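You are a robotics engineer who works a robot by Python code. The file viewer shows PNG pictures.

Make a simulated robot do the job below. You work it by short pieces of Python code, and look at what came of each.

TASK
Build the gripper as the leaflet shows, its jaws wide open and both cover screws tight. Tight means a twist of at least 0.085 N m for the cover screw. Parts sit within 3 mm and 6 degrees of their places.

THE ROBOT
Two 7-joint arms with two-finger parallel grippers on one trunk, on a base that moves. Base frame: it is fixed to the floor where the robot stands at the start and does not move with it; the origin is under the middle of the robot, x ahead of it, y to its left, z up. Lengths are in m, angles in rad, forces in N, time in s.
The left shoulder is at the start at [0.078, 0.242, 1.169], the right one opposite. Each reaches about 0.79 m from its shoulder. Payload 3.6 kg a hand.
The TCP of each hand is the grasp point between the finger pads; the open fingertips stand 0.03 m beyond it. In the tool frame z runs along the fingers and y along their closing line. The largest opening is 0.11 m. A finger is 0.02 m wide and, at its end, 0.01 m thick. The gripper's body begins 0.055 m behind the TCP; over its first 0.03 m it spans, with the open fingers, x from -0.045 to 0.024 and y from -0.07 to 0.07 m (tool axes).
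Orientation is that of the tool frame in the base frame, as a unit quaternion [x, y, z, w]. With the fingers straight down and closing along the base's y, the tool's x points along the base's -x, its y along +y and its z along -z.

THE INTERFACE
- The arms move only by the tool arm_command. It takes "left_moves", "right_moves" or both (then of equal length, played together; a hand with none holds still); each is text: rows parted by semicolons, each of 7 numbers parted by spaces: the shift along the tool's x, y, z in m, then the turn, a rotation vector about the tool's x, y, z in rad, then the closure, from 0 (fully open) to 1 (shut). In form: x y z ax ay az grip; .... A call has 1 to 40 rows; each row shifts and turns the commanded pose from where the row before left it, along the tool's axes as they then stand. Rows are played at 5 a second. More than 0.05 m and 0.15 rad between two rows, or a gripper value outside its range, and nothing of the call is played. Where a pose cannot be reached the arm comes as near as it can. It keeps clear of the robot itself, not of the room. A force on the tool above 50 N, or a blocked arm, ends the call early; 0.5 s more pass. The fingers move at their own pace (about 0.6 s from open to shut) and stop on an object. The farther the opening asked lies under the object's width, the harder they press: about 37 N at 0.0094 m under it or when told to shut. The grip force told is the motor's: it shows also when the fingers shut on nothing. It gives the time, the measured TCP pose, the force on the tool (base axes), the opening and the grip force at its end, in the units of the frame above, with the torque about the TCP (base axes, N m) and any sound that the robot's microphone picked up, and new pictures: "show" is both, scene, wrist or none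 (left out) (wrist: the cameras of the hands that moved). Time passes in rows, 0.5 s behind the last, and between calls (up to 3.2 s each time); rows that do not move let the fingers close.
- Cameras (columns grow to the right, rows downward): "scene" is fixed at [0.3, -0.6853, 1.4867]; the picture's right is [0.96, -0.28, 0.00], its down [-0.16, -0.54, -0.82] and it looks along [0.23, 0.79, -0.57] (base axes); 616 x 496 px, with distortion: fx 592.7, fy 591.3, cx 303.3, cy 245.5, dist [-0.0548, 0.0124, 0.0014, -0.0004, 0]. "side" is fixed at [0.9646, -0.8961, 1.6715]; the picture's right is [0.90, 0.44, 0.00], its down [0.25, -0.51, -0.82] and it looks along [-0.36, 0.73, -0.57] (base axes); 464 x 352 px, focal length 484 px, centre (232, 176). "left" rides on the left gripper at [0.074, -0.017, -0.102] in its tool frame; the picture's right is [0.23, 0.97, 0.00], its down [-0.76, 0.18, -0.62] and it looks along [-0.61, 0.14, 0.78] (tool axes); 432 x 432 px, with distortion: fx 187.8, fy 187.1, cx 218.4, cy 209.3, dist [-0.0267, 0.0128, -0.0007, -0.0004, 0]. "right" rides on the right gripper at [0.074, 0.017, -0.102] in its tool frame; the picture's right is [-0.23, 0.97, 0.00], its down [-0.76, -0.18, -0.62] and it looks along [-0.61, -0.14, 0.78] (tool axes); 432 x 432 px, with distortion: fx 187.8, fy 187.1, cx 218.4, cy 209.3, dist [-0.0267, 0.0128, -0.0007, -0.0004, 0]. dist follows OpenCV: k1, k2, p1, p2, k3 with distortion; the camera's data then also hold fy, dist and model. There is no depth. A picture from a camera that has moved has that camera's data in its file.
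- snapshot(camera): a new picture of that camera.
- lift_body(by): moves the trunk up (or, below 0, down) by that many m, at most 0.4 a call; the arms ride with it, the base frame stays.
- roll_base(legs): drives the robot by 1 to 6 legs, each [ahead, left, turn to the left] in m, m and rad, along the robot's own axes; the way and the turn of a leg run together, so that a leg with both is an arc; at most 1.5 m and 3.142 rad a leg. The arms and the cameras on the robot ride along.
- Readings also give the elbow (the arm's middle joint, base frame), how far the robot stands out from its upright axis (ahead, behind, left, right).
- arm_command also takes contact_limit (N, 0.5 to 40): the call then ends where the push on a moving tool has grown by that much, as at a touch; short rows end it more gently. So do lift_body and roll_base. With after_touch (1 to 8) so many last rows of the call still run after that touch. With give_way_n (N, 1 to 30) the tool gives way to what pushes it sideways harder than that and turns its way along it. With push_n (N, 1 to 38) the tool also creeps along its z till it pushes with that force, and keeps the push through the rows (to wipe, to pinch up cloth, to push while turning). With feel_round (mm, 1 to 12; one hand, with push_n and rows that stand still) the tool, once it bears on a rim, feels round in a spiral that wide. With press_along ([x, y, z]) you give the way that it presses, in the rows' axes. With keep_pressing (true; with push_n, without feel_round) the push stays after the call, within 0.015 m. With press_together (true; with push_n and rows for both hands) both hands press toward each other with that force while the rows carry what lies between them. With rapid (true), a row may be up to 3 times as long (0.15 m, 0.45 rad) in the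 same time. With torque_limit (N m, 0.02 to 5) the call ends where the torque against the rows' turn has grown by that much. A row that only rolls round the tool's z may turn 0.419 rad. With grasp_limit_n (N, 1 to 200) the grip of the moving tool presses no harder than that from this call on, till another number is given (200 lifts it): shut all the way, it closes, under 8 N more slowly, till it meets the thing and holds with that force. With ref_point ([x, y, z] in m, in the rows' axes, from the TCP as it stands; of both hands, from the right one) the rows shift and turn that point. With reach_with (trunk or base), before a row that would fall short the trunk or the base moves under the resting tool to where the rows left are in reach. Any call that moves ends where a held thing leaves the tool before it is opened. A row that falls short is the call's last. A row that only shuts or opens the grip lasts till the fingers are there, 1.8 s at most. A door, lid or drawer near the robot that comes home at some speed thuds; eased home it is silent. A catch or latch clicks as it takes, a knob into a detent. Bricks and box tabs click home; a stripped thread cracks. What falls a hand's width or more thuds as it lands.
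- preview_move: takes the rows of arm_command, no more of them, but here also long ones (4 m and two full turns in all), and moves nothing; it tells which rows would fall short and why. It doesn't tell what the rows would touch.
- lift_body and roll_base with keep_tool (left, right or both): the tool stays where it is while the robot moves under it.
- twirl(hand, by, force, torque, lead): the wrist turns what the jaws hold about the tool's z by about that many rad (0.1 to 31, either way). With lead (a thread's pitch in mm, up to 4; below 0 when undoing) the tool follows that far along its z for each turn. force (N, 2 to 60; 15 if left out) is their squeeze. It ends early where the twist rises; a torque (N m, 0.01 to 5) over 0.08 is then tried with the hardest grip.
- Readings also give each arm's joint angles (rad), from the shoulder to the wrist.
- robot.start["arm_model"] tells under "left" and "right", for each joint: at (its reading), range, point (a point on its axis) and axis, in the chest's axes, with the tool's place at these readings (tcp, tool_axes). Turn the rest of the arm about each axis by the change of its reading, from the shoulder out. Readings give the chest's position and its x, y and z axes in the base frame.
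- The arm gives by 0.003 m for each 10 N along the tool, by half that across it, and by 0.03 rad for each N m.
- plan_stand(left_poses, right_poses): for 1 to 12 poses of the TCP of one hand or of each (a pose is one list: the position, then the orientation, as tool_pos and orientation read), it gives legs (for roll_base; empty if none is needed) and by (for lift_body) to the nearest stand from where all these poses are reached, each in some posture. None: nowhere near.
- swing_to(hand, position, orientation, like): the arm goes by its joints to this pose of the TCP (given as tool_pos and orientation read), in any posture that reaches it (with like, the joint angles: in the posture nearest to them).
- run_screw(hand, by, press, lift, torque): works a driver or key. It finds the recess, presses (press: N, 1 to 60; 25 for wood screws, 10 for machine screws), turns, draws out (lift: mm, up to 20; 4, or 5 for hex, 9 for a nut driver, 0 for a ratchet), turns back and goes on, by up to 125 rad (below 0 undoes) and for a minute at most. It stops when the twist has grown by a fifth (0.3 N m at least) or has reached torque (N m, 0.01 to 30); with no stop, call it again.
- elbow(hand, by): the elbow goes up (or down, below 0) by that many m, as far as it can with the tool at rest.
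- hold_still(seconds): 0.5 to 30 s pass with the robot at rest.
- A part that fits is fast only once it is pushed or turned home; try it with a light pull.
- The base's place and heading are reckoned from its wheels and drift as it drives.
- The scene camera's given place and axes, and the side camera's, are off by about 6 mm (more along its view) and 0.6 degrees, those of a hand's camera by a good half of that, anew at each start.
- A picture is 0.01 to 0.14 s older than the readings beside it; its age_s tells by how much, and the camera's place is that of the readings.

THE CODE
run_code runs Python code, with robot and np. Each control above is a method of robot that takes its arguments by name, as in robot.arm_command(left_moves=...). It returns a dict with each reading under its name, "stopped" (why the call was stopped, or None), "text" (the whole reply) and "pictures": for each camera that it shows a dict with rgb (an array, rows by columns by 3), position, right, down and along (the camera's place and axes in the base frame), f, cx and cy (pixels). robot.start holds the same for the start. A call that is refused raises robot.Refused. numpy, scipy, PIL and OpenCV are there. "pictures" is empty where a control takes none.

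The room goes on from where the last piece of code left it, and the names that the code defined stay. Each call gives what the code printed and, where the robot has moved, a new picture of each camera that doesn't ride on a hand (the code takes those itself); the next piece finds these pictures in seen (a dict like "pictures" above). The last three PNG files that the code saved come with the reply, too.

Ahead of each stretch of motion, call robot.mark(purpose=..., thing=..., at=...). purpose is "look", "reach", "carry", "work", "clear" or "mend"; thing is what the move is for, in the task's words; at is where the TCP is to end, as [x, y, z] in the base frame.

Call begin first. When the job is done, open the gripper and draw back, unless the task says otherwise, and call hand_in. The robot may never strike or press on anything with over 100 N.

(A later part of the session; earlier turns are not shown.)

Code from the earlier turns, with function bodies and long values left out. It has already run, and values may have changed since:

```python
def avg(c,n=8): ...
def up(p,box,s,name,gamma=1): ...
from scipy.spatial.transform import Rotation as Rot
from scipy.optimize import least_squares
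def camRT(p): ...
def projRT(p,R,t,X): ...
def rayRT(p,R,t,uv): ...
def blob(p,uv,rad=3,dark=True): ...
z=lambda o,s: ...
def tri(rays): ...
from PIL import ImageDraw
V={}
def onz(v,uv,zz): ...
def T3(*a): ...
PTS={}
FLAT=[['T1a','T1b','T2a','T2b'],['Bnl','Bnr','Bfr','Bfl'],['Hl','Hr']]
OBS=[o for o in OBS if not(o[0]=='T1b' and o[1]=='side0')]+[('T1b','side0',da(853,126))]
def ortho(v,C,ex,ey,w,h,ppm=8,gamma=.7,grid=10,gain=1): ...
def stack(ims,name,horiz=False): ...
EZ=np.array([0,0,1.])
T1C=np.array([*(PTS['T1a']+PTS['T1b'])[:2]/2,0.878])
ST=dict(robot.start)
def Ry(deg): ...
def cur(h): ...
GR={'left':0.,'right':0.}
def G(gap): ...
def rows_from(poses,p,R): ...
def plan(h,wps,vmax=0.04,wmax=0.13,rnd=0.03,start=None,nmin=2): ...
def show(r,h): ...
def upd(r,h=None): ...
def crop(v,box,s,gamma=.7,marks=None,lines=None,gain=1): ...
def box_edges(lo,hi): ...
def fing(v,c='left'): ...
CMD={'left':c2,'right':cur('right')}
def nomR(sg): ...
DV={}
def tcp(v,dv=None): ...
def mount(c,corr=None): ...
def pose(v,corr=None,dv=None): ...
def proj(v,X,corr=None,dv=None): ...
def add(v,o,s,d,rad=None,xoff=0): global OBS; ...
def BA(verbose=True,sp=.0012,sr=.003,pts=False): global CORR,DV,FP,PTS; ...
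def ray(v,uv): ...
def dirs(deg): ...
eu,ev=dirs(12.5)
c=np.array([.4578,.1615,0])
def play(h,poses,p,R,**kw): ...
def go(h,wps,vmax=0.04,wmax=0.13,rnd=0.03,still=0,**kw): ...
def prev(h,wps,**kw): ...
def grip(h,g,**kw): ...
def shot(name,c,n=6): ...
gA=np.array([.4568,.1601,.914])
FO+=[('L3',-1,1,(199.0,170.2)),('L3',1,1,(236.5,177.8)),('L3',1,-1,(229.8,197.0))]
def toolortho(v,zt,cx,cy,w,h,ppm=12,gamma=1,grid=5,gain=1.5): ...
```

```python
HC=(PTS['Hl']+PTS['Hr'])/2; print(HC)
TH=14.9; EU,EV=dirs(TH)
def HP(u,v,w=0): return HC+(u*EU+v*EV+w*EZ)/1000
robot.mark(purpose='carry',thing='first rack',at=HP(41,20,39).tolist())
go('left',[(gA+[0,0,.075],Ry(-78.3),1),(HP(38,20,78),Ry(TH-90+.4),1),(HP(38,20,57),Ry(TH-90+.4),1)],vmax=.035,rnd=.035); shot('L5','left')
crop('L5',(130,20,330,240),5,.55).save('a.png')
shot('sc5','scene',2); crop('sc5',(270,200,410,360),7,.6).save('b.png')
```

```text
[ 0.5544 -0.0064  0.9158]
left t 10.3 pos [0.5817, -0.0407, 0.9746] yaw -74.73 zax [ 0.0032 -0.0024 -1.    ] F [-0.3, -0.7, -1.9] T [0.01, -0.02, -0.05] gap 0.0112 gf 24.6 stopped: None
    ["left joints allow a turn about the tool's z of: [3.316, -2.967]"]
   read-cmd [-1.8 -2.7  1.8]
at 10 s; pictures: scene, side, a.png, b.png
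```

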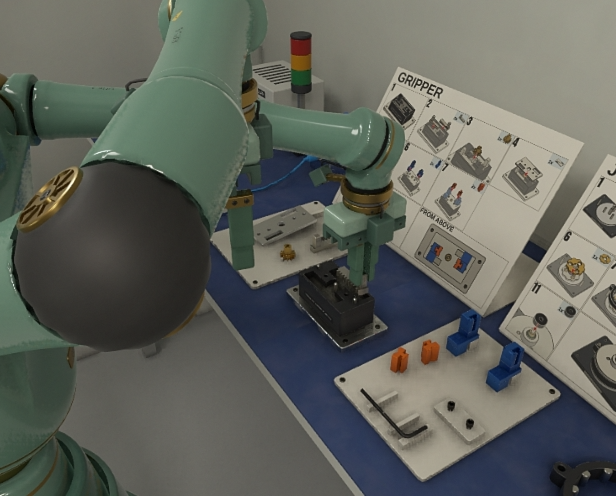

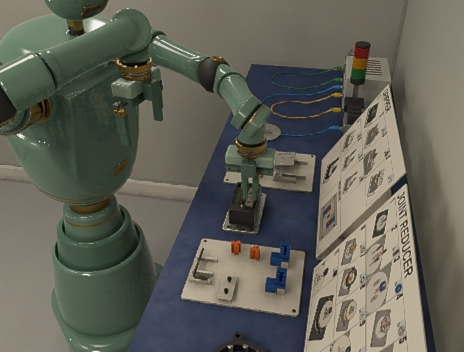

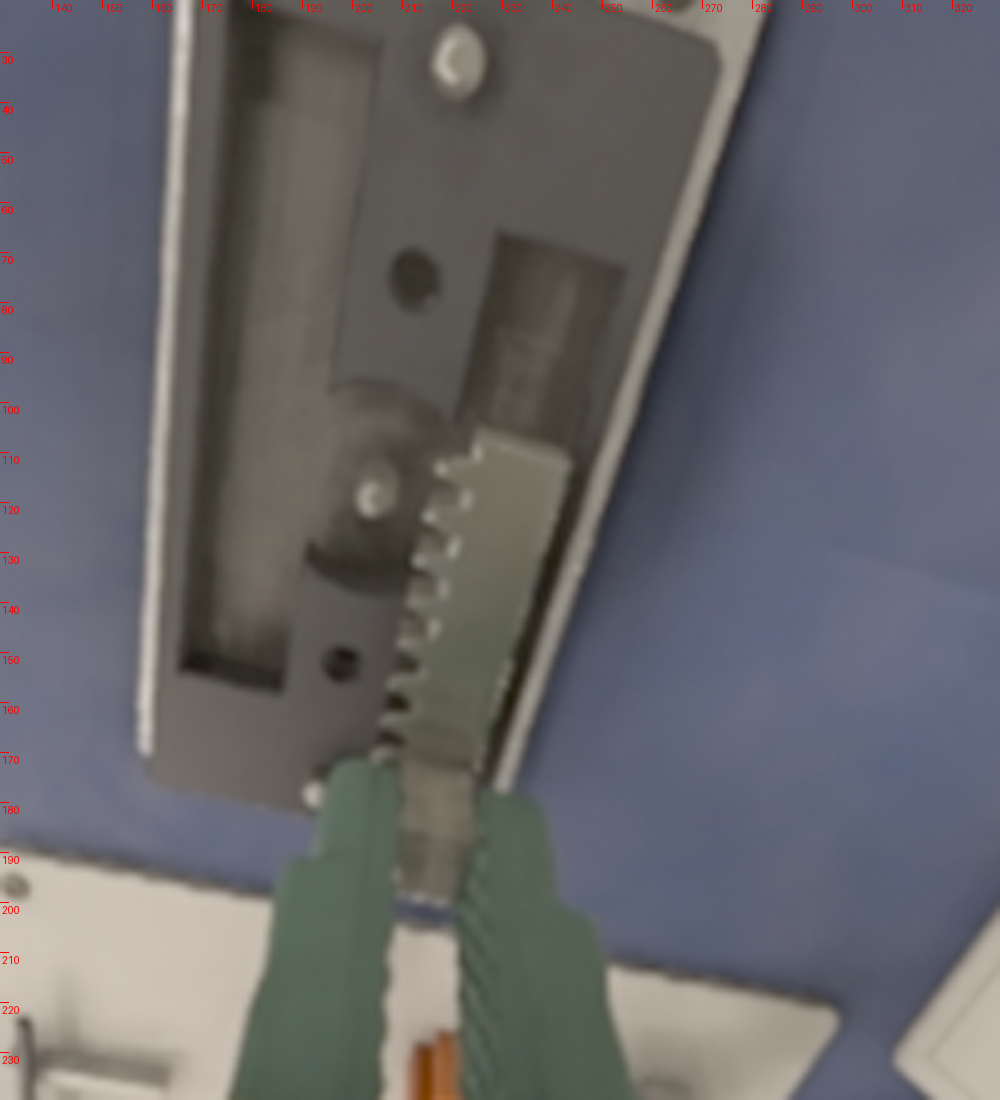

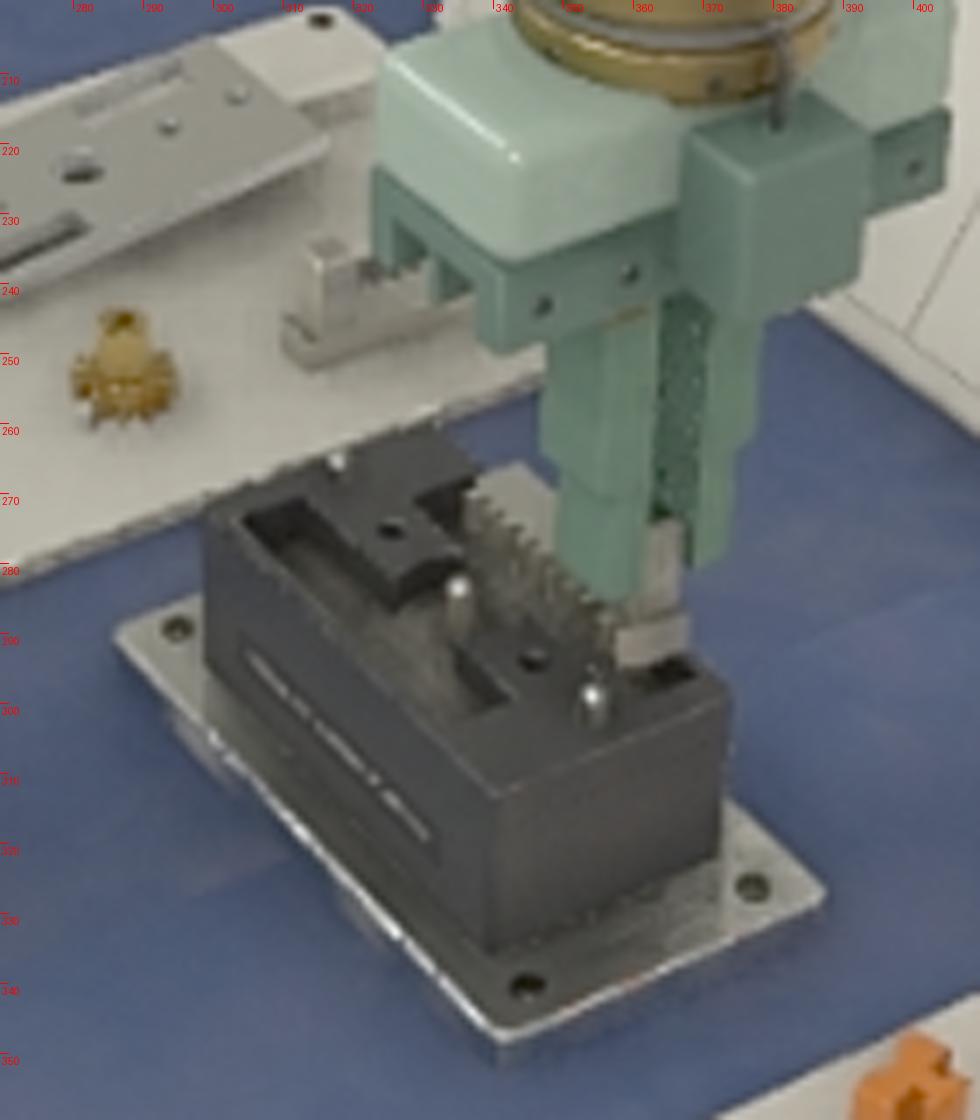

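```python
add('L5',(130,20),5,{'Hl':(414,280),'Hr':(343,664),'T2a':(15,886),'K1':(497,231),'K2':(627,267),'K3':(179,671),'K4':(284,695),'K5':(385,42)})
add('L4',(130,60),6,{'C1':(1036,274),'S1a':(1010,408),'S1d':(963,520),'Pin':(912,942)})
crop('L5',(0,0,432,290),3,.6).save('c.png')
FLAT[2]=['Hl','Hr']
BA(pts=False)
HC=(PTS['Hl']+PTS['Hr'])/2; d=PTS['Hr']-PTS['Hl']; print(HC,np.degrees(np.arctan2(d[0],-d[1])),np.linalg.norm(d))
def overlay(im,C,ex,ey,w,h,ppm,polys,col=(0,255,255,255)):
    d=ImageDraw.Draw(im,'RGBA')
    for P_ in polys:
        q=(np.array(P_)-C)*1000; d.line([((a@ex+w/2)*ppm,(h/2-a@ey)*ppm) for a in q],fill=col)
    return im
def rect(x0,x1,y0,y1,zz): return np.array([[x0,y0,zz],[x1,y0,zz],[x1,y1,zz],[x0,y1,zz],[x0,y0,zz]])/1000
p,R=tcp('L5')
im=ortho('L5',HC,EU,EV,130,70,11,.5,5)
overlay(im,HC,EU,EV,130,70,11,[p+R.apply(rect(54.3,-8.5,-10.1,6.8,47.5))]).save('a.png')
toolortho('L5',.0395,.02,0,90,36,gamma=.7,gain=1.2).save('b.png')
```

```text
scene [ 2.6 -1.7  3.2 -3.2  2.   7.4] [3.  2.7 3.8 2.4 2.9 3. ]
side [-1.   1.8 -2.4 -4.2 -3.8  8.8] [3.8 4.1 5.4 3.  2.8 3.6]
left [ 1.8  1.   3.1 -1.9  2.1 -5.9] [0.6 0.5 1.1 2.8 2.9 2.7]
right [-4.1  2.2  1.5  2.8  0.6  0.9] [2.5 2.1 2.  3.8 4.2 3.4]
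FP [0.0092 0.0297 0.0011]
L1 fit [-1.2  1.4 -0.   0.8  0.9  2. ] read [-0.1  0.3  0.1] [0.8 1.8 3.5] cam [-2.   0.3 -1.3] [1.2 0.6 4. ]
L2 fit [ 0.4 -0.  -1.3  0.9  0.2 -2.1] read [ 1.8 -0.8  1. ] [ 2.4  0.6 -0.8] cam [ 1.3 -2.9  0.6] [ 2.7  2.2 -3.4]
L3 fit [ 0.2  0.   0.  -0.4 -0.2  0.6] read [-0.1 -0.3  2. ] [ 0.  -0.  -0.1] cam [-0.1 -1.6 -0.6] [-0.8 -4.1 -0.5]
L4 fit [ 0.1 -0.4  0.5 -0.2 -0.3 -0.1] read [ 0.  -0.8  1.5] [-0.3  2.8 -1.6] cam [ 0.2 -1.7  1.5] [-3.2  1.9 -1.8]
L5 fit [-0.4 -1.6  0.3 -1.4  0.   1.1] read [-1.8 -2.7  1.8] [-2.4 -3.2 -0.4] cam [ 0.1 -3.6  1. ] [-3.6 -4.2 -0.4]
left0 fit [-0.1  0.1  0.4  1.3  0.  -0.4] read [0. 0. 0.] [0. 0. 0.] cam [ 0.4 -2.1 -0.9] [ 1.1 -0.7  1.6]
right0 fit [ 0.5  0.4 -0.3 -1.3  0.4 -0.5] read [0. 0. 0.] [0. 0. 0.] cam [ 0.5 -0.3 -1.7] [ 0.8 -3.6  0. ]
rms 0.23648245953390543
   L1 S2b [ 1.132 -0.074]
   left0 fing11 [-0.2238  0.7849]
   L2 fing1-1 [-0.2039 -0.8243]
   L1 fing11 [ 0.6175 -0.2071]
   L1 fing1-1 [ 0.0112 -0.772 ]
   L3 fing-11 [0.028  0.8295]
   L3 fing11 [0.0119 1.2012]
   L3 fing1-1 [0.3092 0.8815]
[ 0.555  -0.0059  0.915 ] 14.991321311347575 0.056051132587037186
at 10 s; pictures: c.png, a.png, b.png
```

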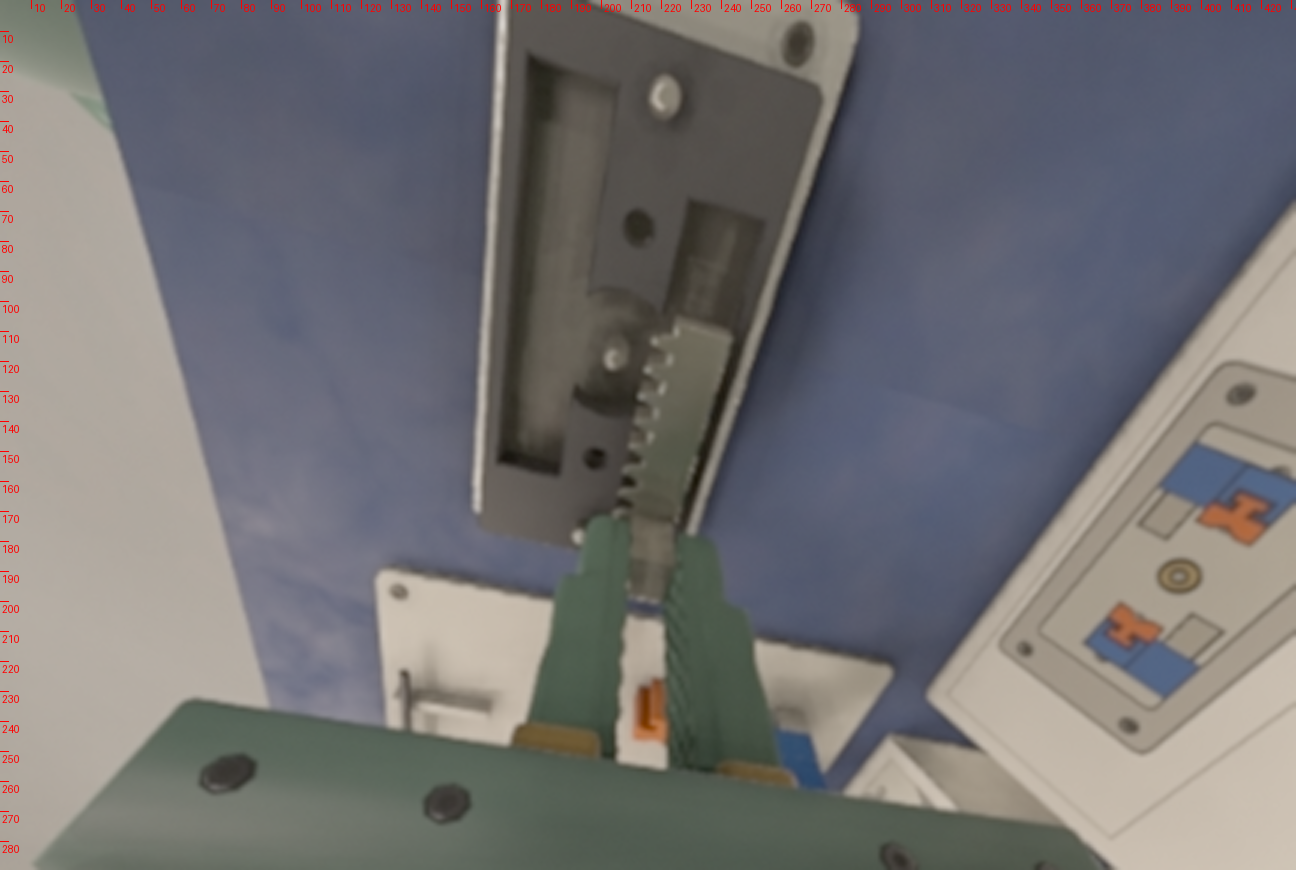

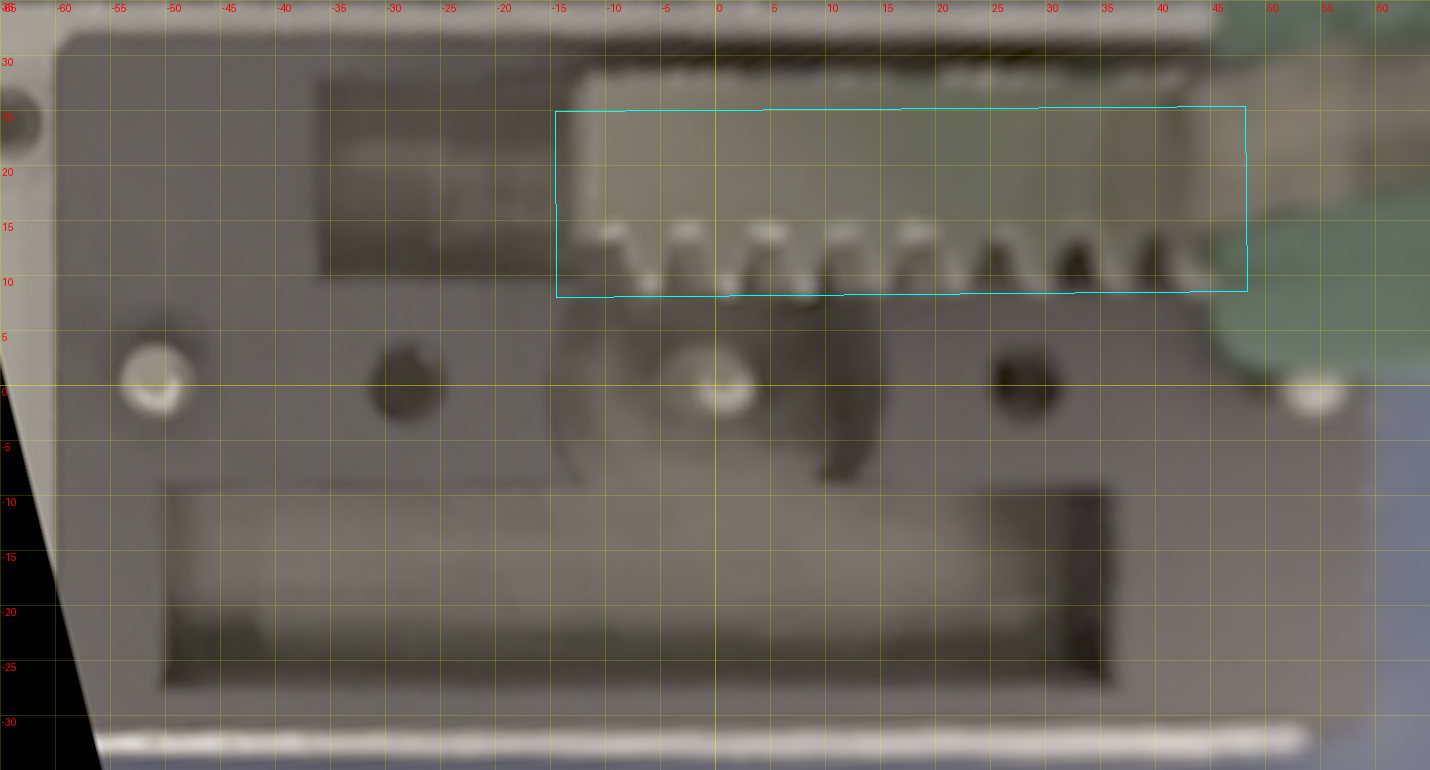

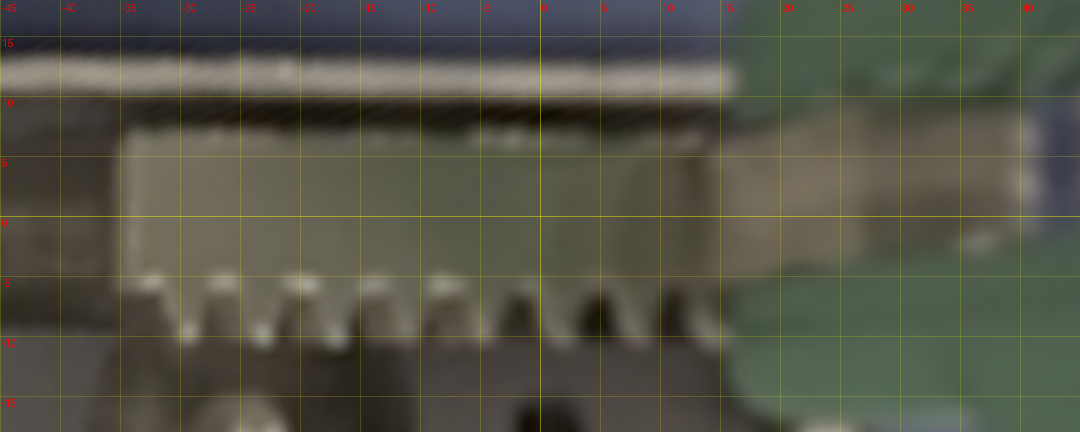

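```python
TH=15.0; EU,EV=dirs(TH)
def lin(h,segs,**kw):
    """segs: (target pos, R or None, n rows[, grip])"""
    p0,R0=CMD[h]; p,R,g=p0,R0,GR[h]; poses=[]
    for s in segs:
        q=np.array(s[0],float); S=s[1] if s[1] is not None else R; n=s[2]; g2=s[3] if len(s)>3 else g
        w=(R.inv()*S).as_rotvec()
        for i in range(1,n+1): poses.append((p+(q-p)*i/n,R*Rot.from_rotvec(w*i/n),g+(g2-g)*i/n))
        p,R,g=q,S,g2
    r=play(h,poses,p0,R0,**kw); return r
def hp(X): 
    d=(np.array(X)-HC)*1000; return np.array([d@EU,d@EV,d[2]])
p=CMD['left'][0]; q=p+.0018*EV-.0004*EU
r=lin('left',[(q-[0,0,.006],None,2),(q-[0,0,.022],None,14)],contact_limit=5)
print(r['text']); print(hp(cur('left')[0]))
shot('L6','left'); crop('L6',(130,20,330,240),5,.55).save('a.png')
```

```text
left t 14.2 pos [0.5857, -0.0382, 0.9565] yaw -74.63 zax [ 0.0004 -0.0028 -1.    ] F [-2.4, -0.7, 0.3] T [0.0, 0.07, -0.03] gap 0.0112 gf 24.1 stopped: stopped in row 16 (left hand): the force on the tool changed by as much as was asked; the commanded pose now lies on the row's line, as far along as the tool got
    ["left joints allow a turn about the tool's z of: [3.316, -3.142]", "stopped in row 16 (left hand): the force on the tool changed by as much as was asked; the commanded pose now lies on the row's line, as far along as the tool got"]
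   read-cmd [ 0.6 -1.1  5.7]
time_s: 14.2
left_tool_pos: [0.5857, -0.0382, 0.9565]
left_orientation: [0.606, 0.795, -0.001, 0.001]
left_contact_force: [-2.4, -0.7, 0.3]
left_torque: [0.0, 0.07, -0.03]
left_finger_gap: 0.0112
left_gripper_force: 24.1
left_joint angles: [1.607, -0.148, -1.368, 0.757, 1.983, -1.991, 0.239]
left_elbow: [0.3813, 0.1693, 1.1363]
right_tool_pos: [0.3786, -0.1607, 1.1712]
right_orientation: [0.0, 1.0, 0.0, -0.002]
right_contact_force: [-0.6, 0.4, 0.0]
right_torque: [-0.02, -0.04, 0.0]
right_finger_gap: 0.11
right_gripper_force: 0.1
right_joint angles: [2.365, 0.737, -1.646, 2.033, -1.691, 2.065, -2.529]
right_elbow: [0.2822, -0.4322, 1.3153]
left joints allow a turn about the tool's z of: [3.316, -3.142]
trunk travel left (down, up): [-0.285, 0.478]
robot x, y, heading: [-0.0001, 0.0033, 0.001]
stands out: [0.646, 0.276, 0.302, 0.493]
chest position: [0.0582, -0.0005, 1.1722]
chest axes: [[0.9869, 0.0001, -0.1616], [0.0, 1.0, 0.0002], [0.1616, -0.0002, 0.9869]]
stopped in row 16 (left hand): the force on the tool changed by as much as was asked; the commanded pose now lies on the row's line, as far along as the tool got
[39.1527 21.3012 41.4982]
at 14 s; pictures: scene, side, a.png
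```

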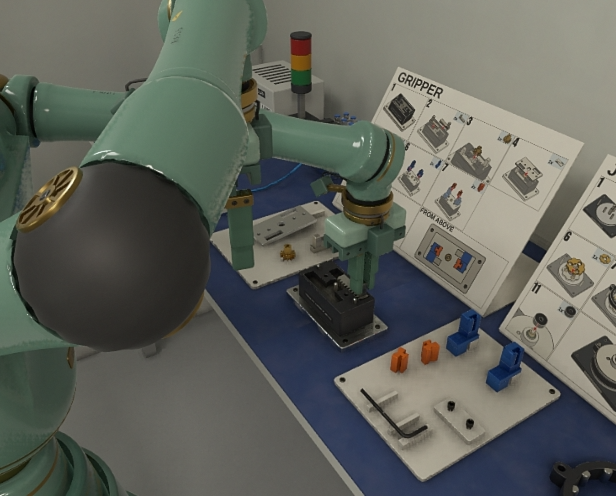

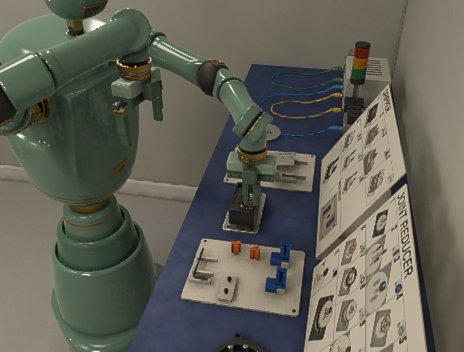

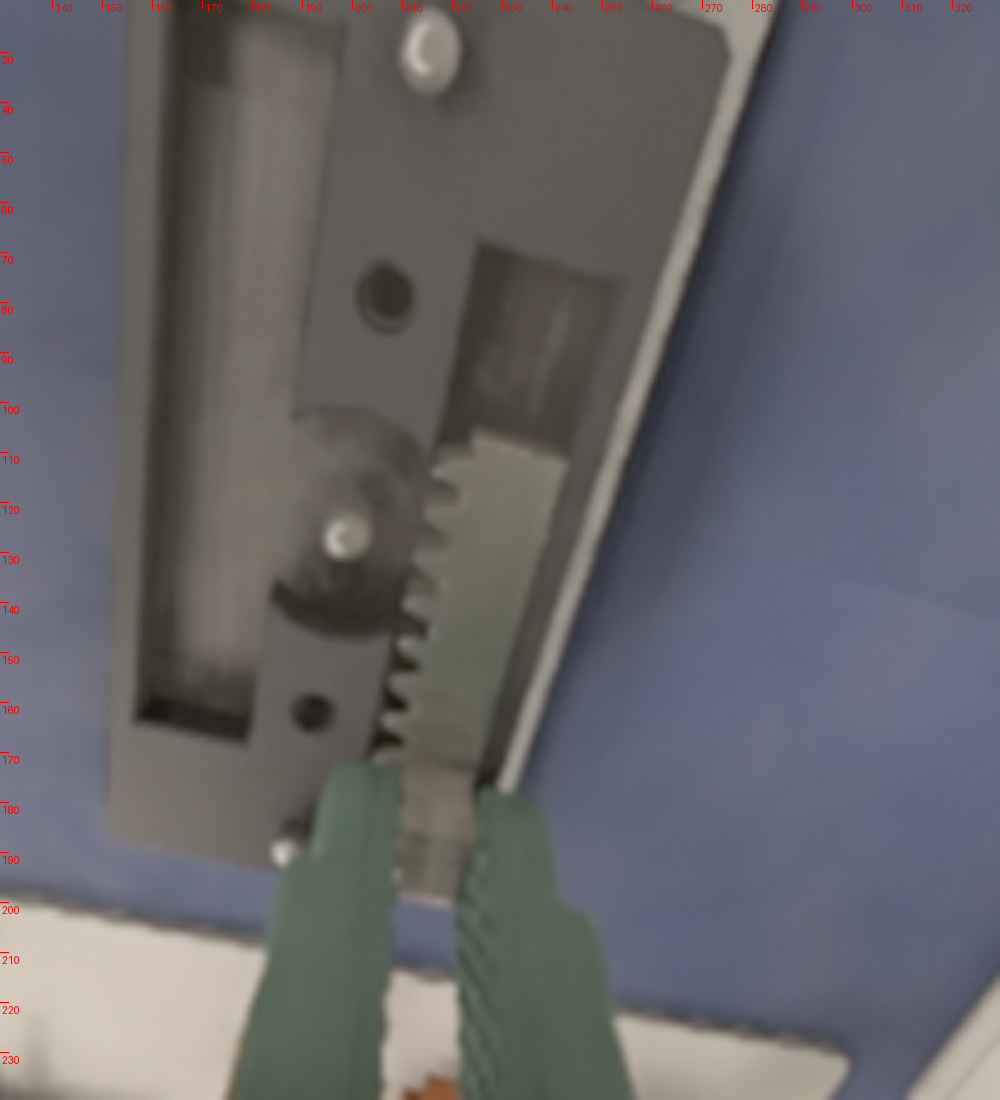

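```python
CMD['left']=(np.array([*CMD['left'][0][:2],0.9548]),CMD['left'][1]); V['L6']['cmd']=CMD['left']
add('L6',(130,20),5,{'Hl':(385,298),'Hr':(313,712),'K1':(477,238),'K2':(625,279),'K3':(133,721),'K4':(248,746)})
add('L5',(0,0),3,{'Bfl':(798,43)})
def loc(v,sp=.0015,sr=.002):
    l=[(PTS[n],uv) for n,w,uv in OBS if w==v and n in PTS]
    X=np.array([a for a,_ in l]);U=np.array([b for _,b in l])
    f=lambda k:np.r_[(proj(v,X,None,{v:k})-U).ravel()/.25,k/np.array([sp]*3+[sr]*3)]
    s=least_squares(f,np.zeros(6),loss='soft_l1',x_scale=.001); DV[v]=s.x
    print(v,'dv',(s.x*1000).round(2),'res',(proj(v,X)-U).round(1).tolist(),'tcp(h)',hp(tcp(v)[0]).round(2))
BA(False)
HC=(PTS['Hl']+PTS['Hr'])/2; print(HC,[(n,hp(PTS[n]).round(1)) for n in['K1','K2','K3','K4','Hl','Hr']])
loc('L6');loc('L5')
p,R=tcp('L6')
im=ortho('L6',HC,EU,EV,130,70,11,.5,5)
overlay(im,HC,EU,EV,130,70,11,[p+R.apply(rect(54.3,-8.5,-10.1,6.8,47.5))]).save('a.png')
shot('sc6','scene',2); crop('sc6',(290,240,390,340),10,.6).save('b.png')
```

```text
[ 0.5549 -0.0058  0.9153] [('K1', array([-35.9,   9.6,  -4.2])), ('K2', array([-36.3,  34.6, -41.4])), ('K3', array([ 34. , -26.5,   3.8])), ('K4', array([34.1, -8.8,  3.7])), ('Hl', array([-27.9,   0. ,  -0. ])), ('Hr', array([27.9, -0. ,  0. ]))]
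L6 dv [ 0.33 -0.37 -0.16 -0.29  0.28  0.34] res [[-0.0, -0.3], [0.0, 0.0], [0.0, 0.2], [-0.1, -0.0], [0.0, 0.0], [0.1, 0.0]] tcp(h) [38.5  21.27 39.3 ]
L5 dv [-0.53 -1.62 -0.05 -1.79 -0.54 -0.  ] res [[0.1, 0.1], [-0.1, -0.1], [0.0, 0.2], [-0.1, -0.3], [0.1, 0.0], [-0.0, -0.0], [-0.1, -0.1], [-0.0, 0.1]] tcp(h) [39.89 18.32 57.38]
at 14 s; pictures: a.png, b.png
```

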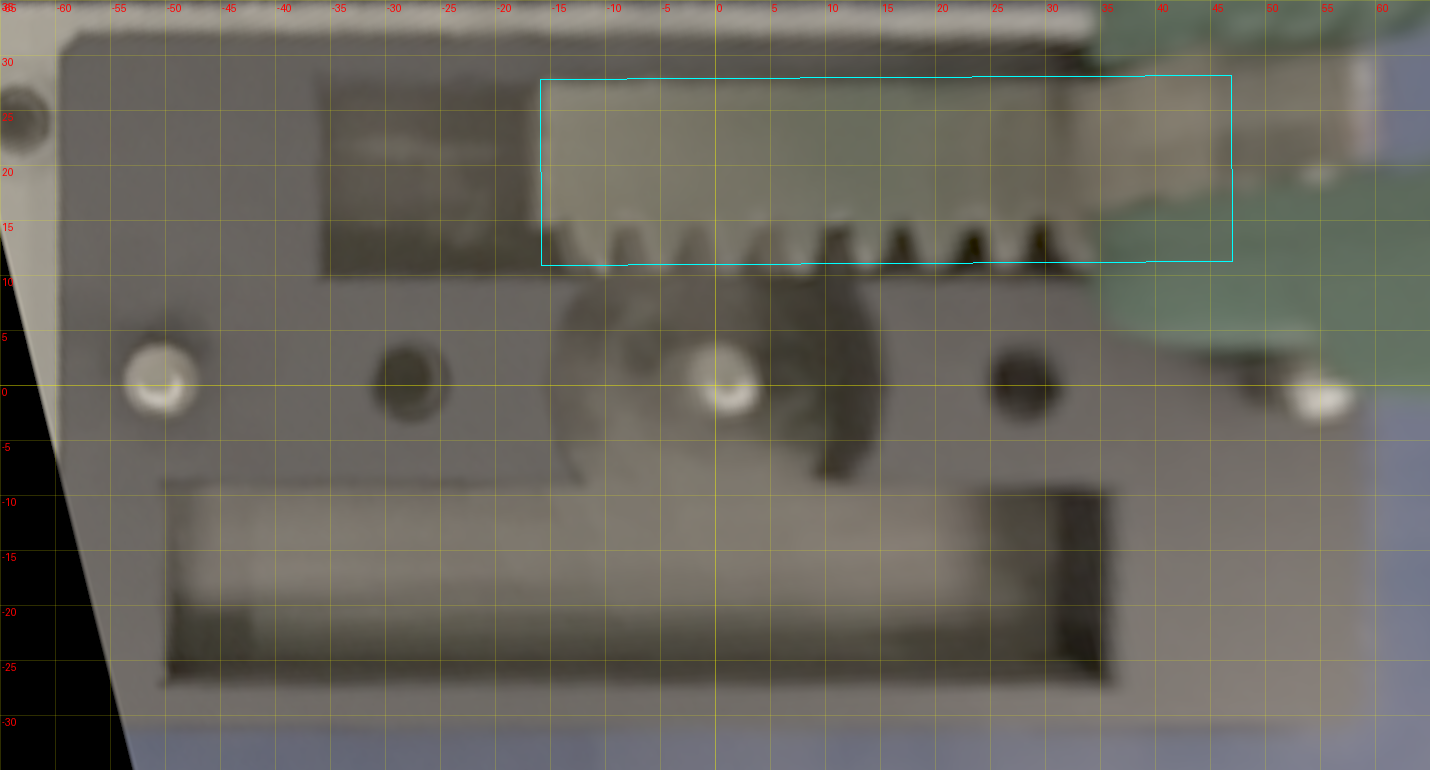

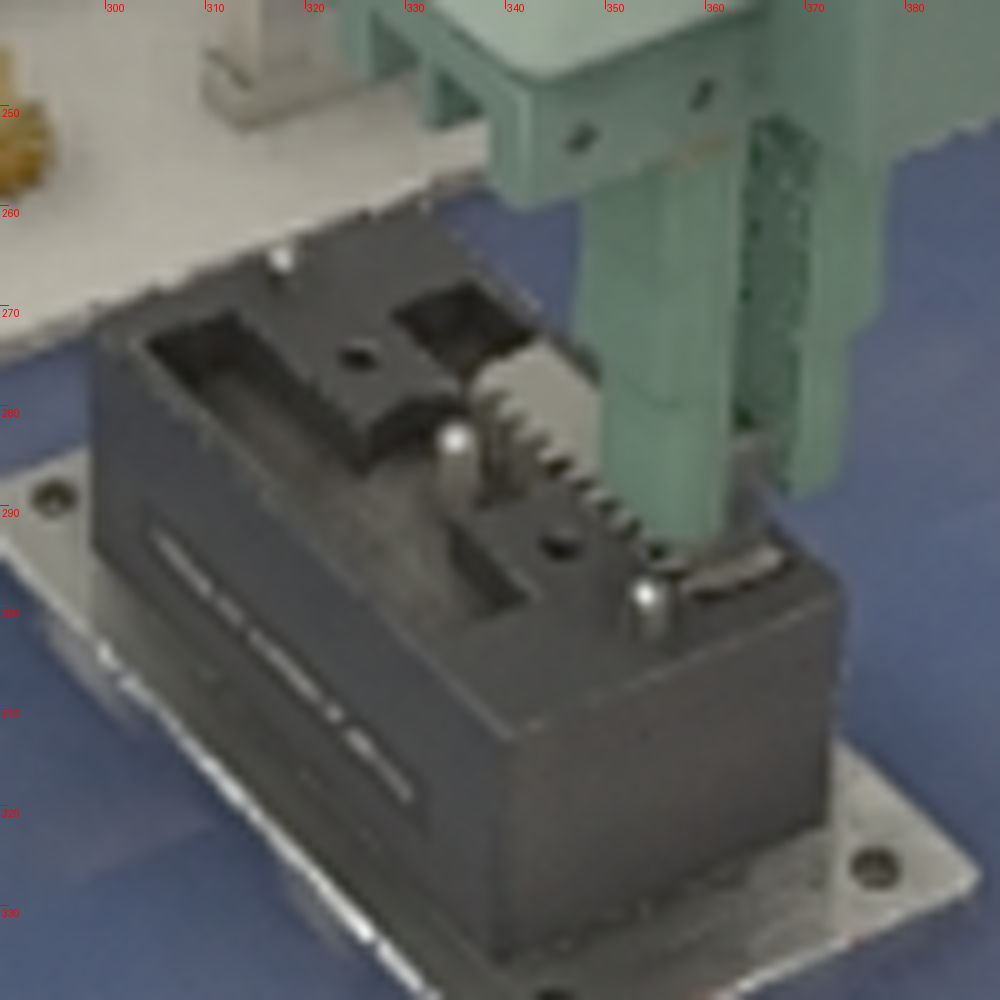

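```python
shot('L6b','left')
for n in['Hl','Hr']:
    u0=[uv for m,v,uv in OBS if m==n and v=='L6'][0]; print(n,blob(V['L6'],u0,6),blob(V['L6b'],u0,6))
print(camRT(V['L6'])[1],camRT(V['L6b'])[1])
FLAT[2]=['Hl','Hr','K1','K2','K3','K4']
for n in['K1','K2','K3','K4']: PTS[n]=onz('L6',[uv for m,v,uv in OBS if m==n and v=='L6'][0],HC[2])
robot.mark(purpose='work',thing='first rack',at=HP(42,20.4,39.5).tolist())
p=CMD['left'][0]
r=lin('left',[(p+.002*EU-.0008*EV+[0,0,.0003],None,2),(p+.0055*EU-.0008*EV+[0,0,.0003],None,6)],contact_limit=4)
shot('L7','left'); crop('L7',(130,20,330,240),5,.55).save('a.png')
shot('sc6','scene',2); crop('sc6',(290,240,390,340),10,.6).save('b.png')
```

```text
Hl [207.0377  78.1461] [207.0657  78.1403]
Hr [192.2503 162.2406] [192.2645 162.2567]
[0.5492 0.0284 1.0581] [0.5492 0.0284 1.0581]
left t 16.0 pos [0.5848, -0.0409, 0.9561] yaw -74.73 zax [ 0.0044 -0.0008 -1.    ] F [1.7, 1.6, 2.1] T [0.01, -0.01, 0.0] gap 0.0112 gf 24.1 stopped: stopped in row 7 (left hand): the force on the tool changed by as much as was asked; the commanded pose now lies on the row's line, as far along as the tool got
    ["left joints allow a turn about the tool's z of: [3.316, -3.142]", "stopped in row 7 (left hand): the force on the tool changed by as much as was asked; the commanded pose now lies on the row's line, as far along as the tool got"]
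   read-cmd [-1.   1.7  1. ]
at 16 s; pictures: scene, side, a.png, b.png
```

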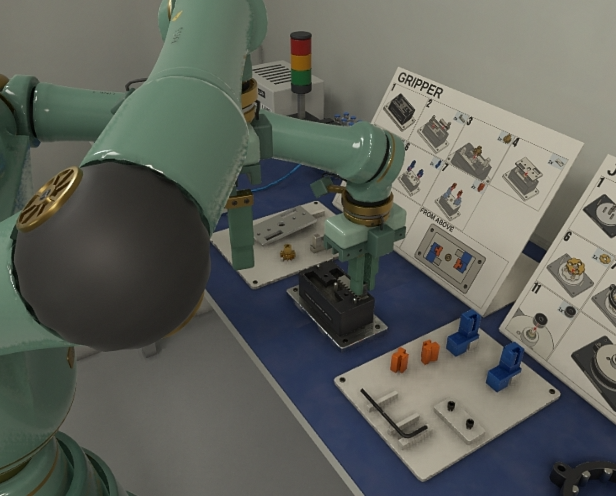

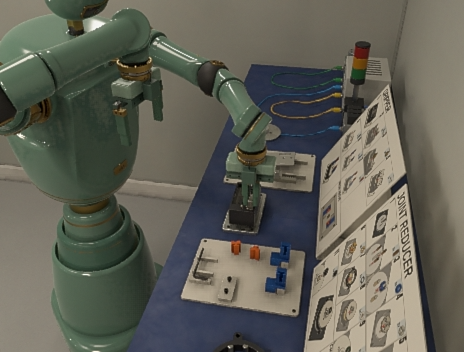

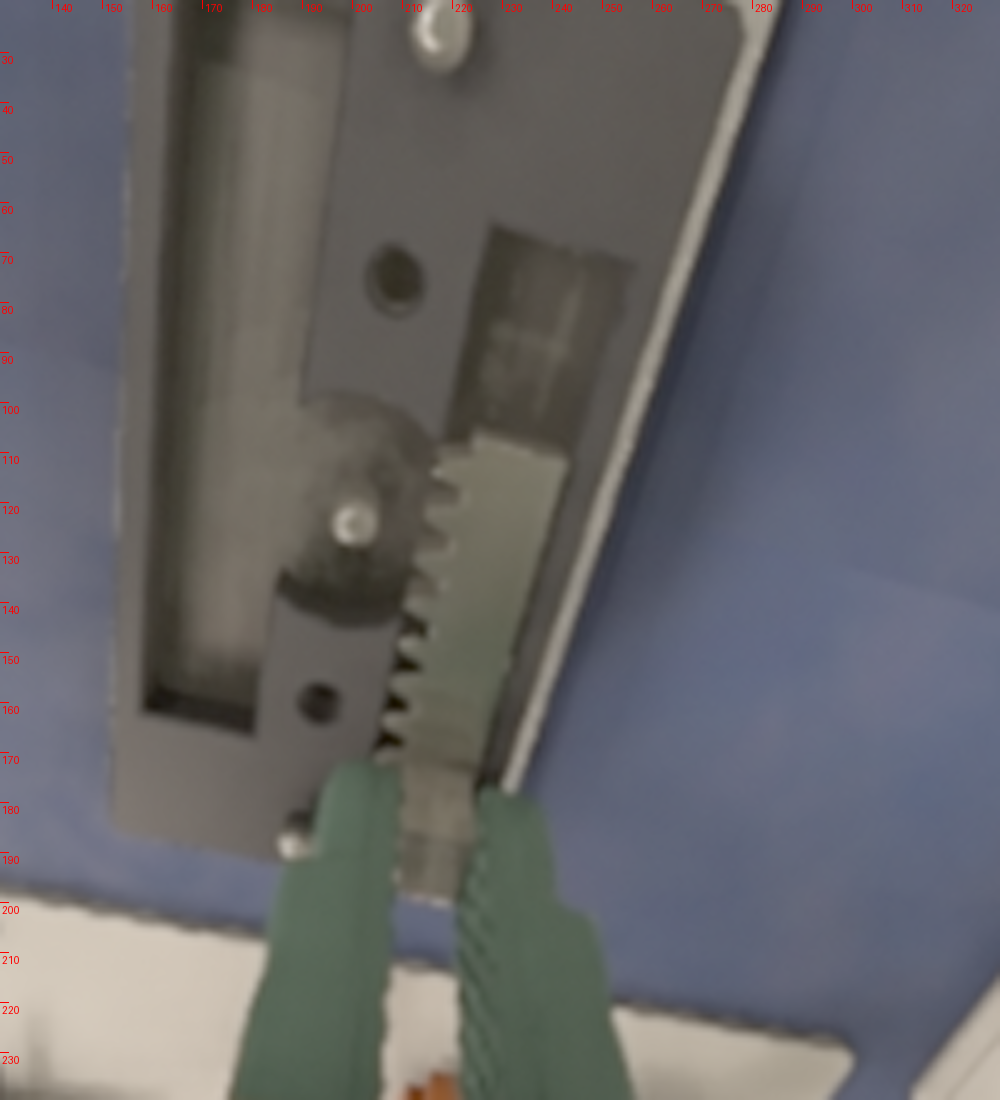

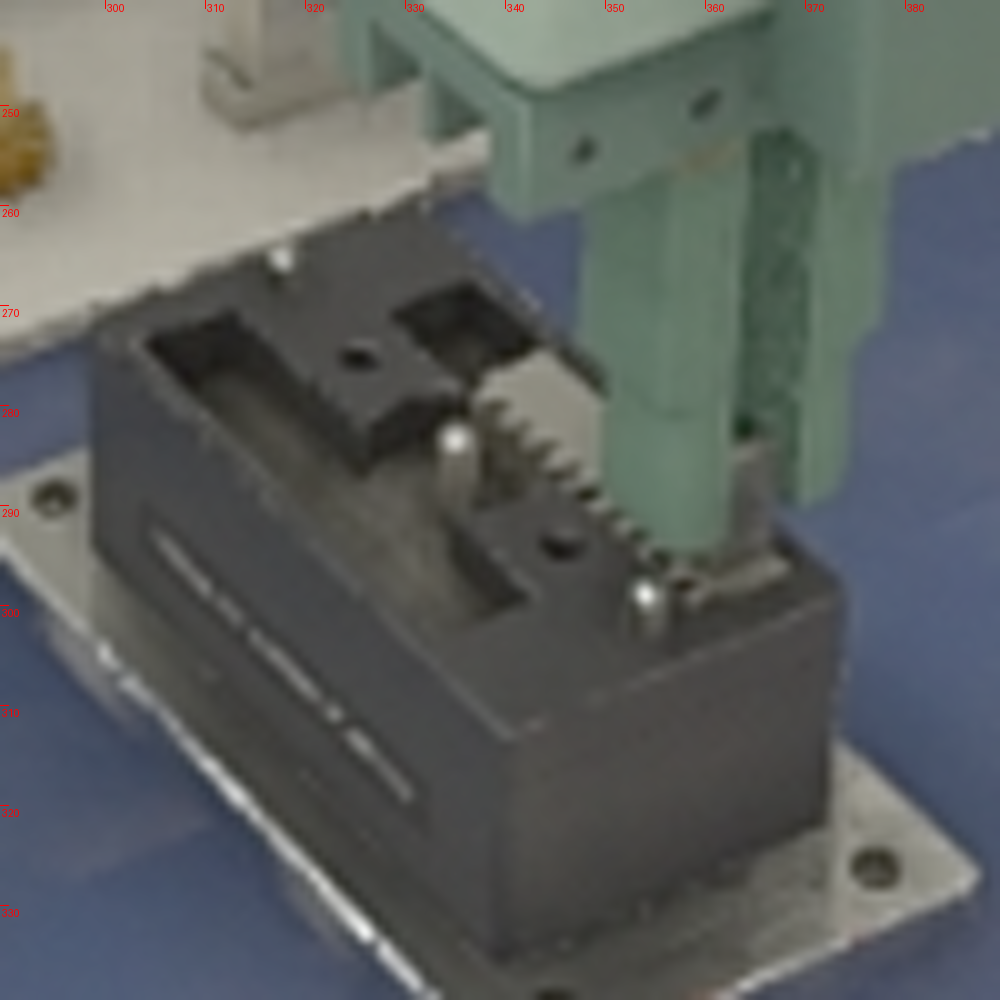

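```python
add('L7',(130,20),5,{'Hl':(396,280),'Hr':(320,703),'K1':(490,222),'K2':(639,263),'K3':(140,712),'K4':(256,737)})
CMD['left']=(CMD['left'][0]-.0022*EU,CMD['left'][1]); V['L7']['cmd']=CMD['left']
BA(False); HC=(PTS['Hl']+PTS['Hr'])/2; print(HC,[(n,hp(PTS[n]).round(1)) for n in['K1','K2','K3','K4','Hl','Hr']])
loc('L7')
ortho('L7',HC,EU,EV,130,70,11,.5,5).save('a.png')
cB=T1C+.058*EU+.045*EV; cB[2]=.8745
stack([ortho(v,cB,EU,EV,50,100,7,.9,5,1.3) for v in['left0','L2','L3','scene0']],'b.png',True)
print(cB)
cB2=T1C+.058*EU+.025*EV; cB2[2]=.8955
stack([ortho(v,cB2,EU,EV,40,40,7,.9,5,1.3) for v in['left0','L1','L2','L3','scene0']],'c.png',True)
```

```text
[ 0.555  -0.006   0.9154] [('K1', array([-35.9,   9.5,   0. ])), ('K2', array([-36.4,  27.8,   0. ])), ('K3', array([ 35.9, -27.3,   0. ])), ('K4', array([36. , -9.1,  0. ])), ('Hl', array([-27.8,   0.1,  -0. ])), ('Hr', array([27.8, -0.1,  0. ]))]
L7 dv [-0.17  0.67 -0.84 -0.05 -0.03  0.39] res [[0.0, -0.0], [0.1, 0.0], [-0.0, -0.0], [-0.1, 0.0], [-0.0, -0.0], [-0.0, 0.0]] tcp(h) [40.49 20.29 38.81]
[0.5974 0.1656 0.8745]
at 16 s; pictures: a.png, b.png, c.png
```

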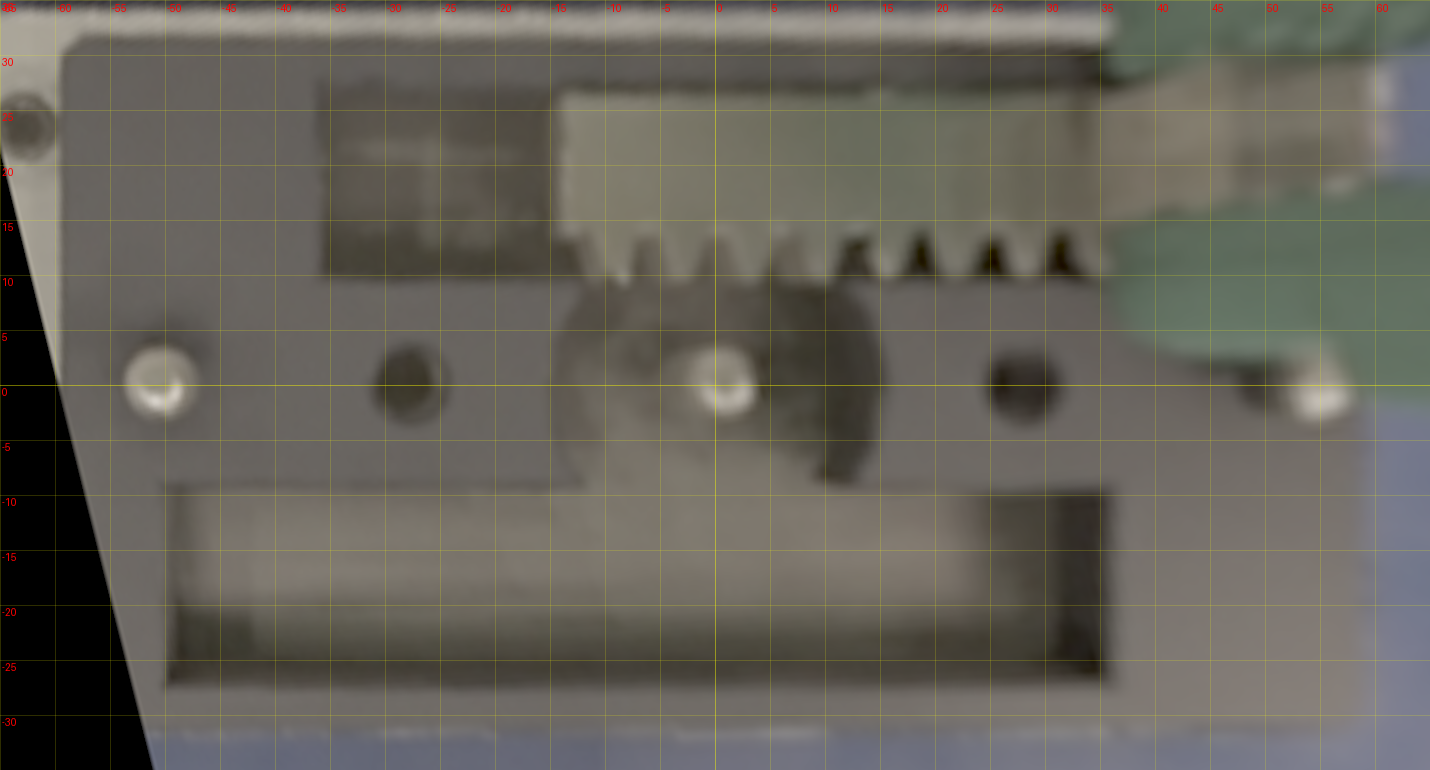

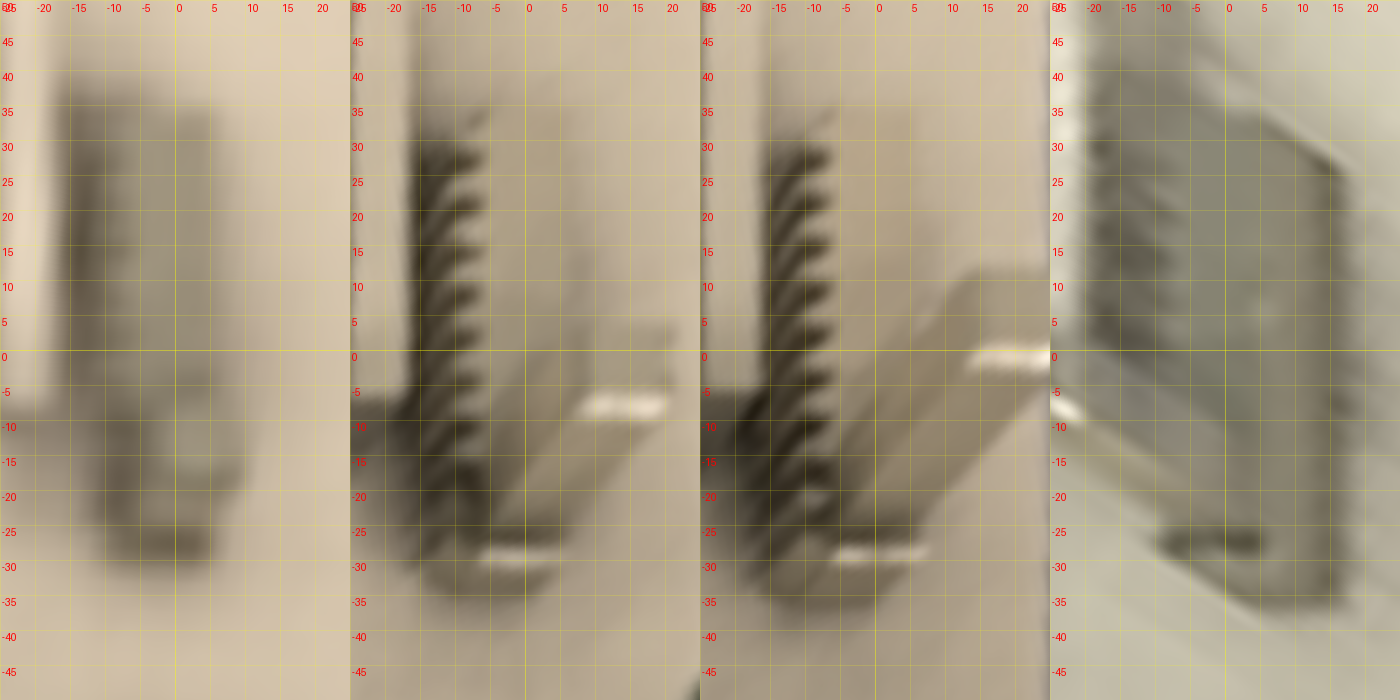

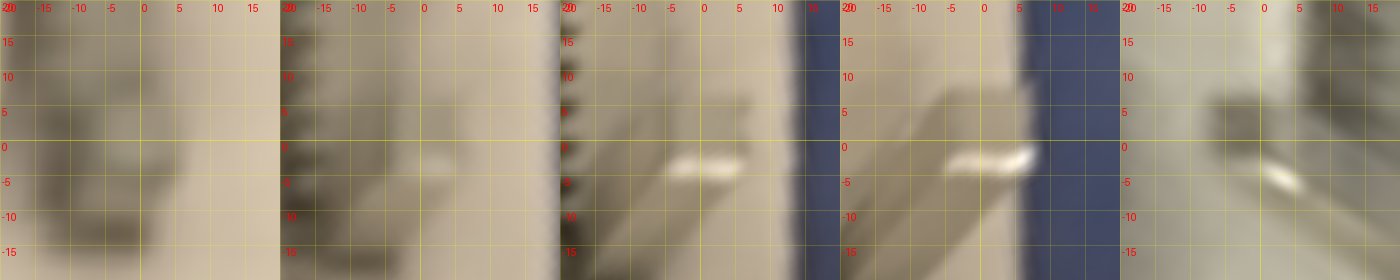

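```python
pB=cB2+.0015*EV; print(pB)
robot.mark(purpose='clear',thing='first rack',at=(CMD['left'][0]+[0,0,.04]).tolist())
grip('left',G(.017))
p=CMD['left'][0]
robot.mark(purpose='reach',thing='second rack',at=[pB[0],pB[1],.914])
go('left',[(p+[0,0,.045],CMD['left'][1],G(.019)),([pB[0],pB[1],.985],Ry(10),G(.045)),([pB[0],pB[1],.945],Ry(15),G(.045))],vmax=.035,rnd=.03); shot('L8','left')
crop('L8',(0,0,432,290),3,.8).save('a.png')
shot('sc8','scene',2); crop('sc8',(290,240,390,340),10,.6).save('b.png')
```

```text
[0.5795 0.1608 0.8955]
left t 17.3 pos [0.584, -0.0415, 0.9556] yaw -74.63 zax [ 0.0044 -0.0008 -1.    ] F [0.1, 0.3, -0.9] T [0.04, -0.01, 0.03] gap 0.017 gf 0.1 stopped: None
    ["left joints allow a turn about the tool's z of: [3.316, -3.142]"]
   read-cmd [-1.2 -1.   0.5]
left t 20.9 pos [0.5791, 0.1627, 0.9499] yaw 15.06 zax [ 0.  0. -1.] F [0.6, -0.3, -0.4] T [0.02, 0.02, -0.01] gap 0.0453 gf 0.2 stopped: None
    ["left joints allow a turn about the tool's z of: [5.061, -1.745]"]
   read-cmd [-0.4  1.9  4.9]
at 21 s; pictures: scene, side, a.png, b.png
```

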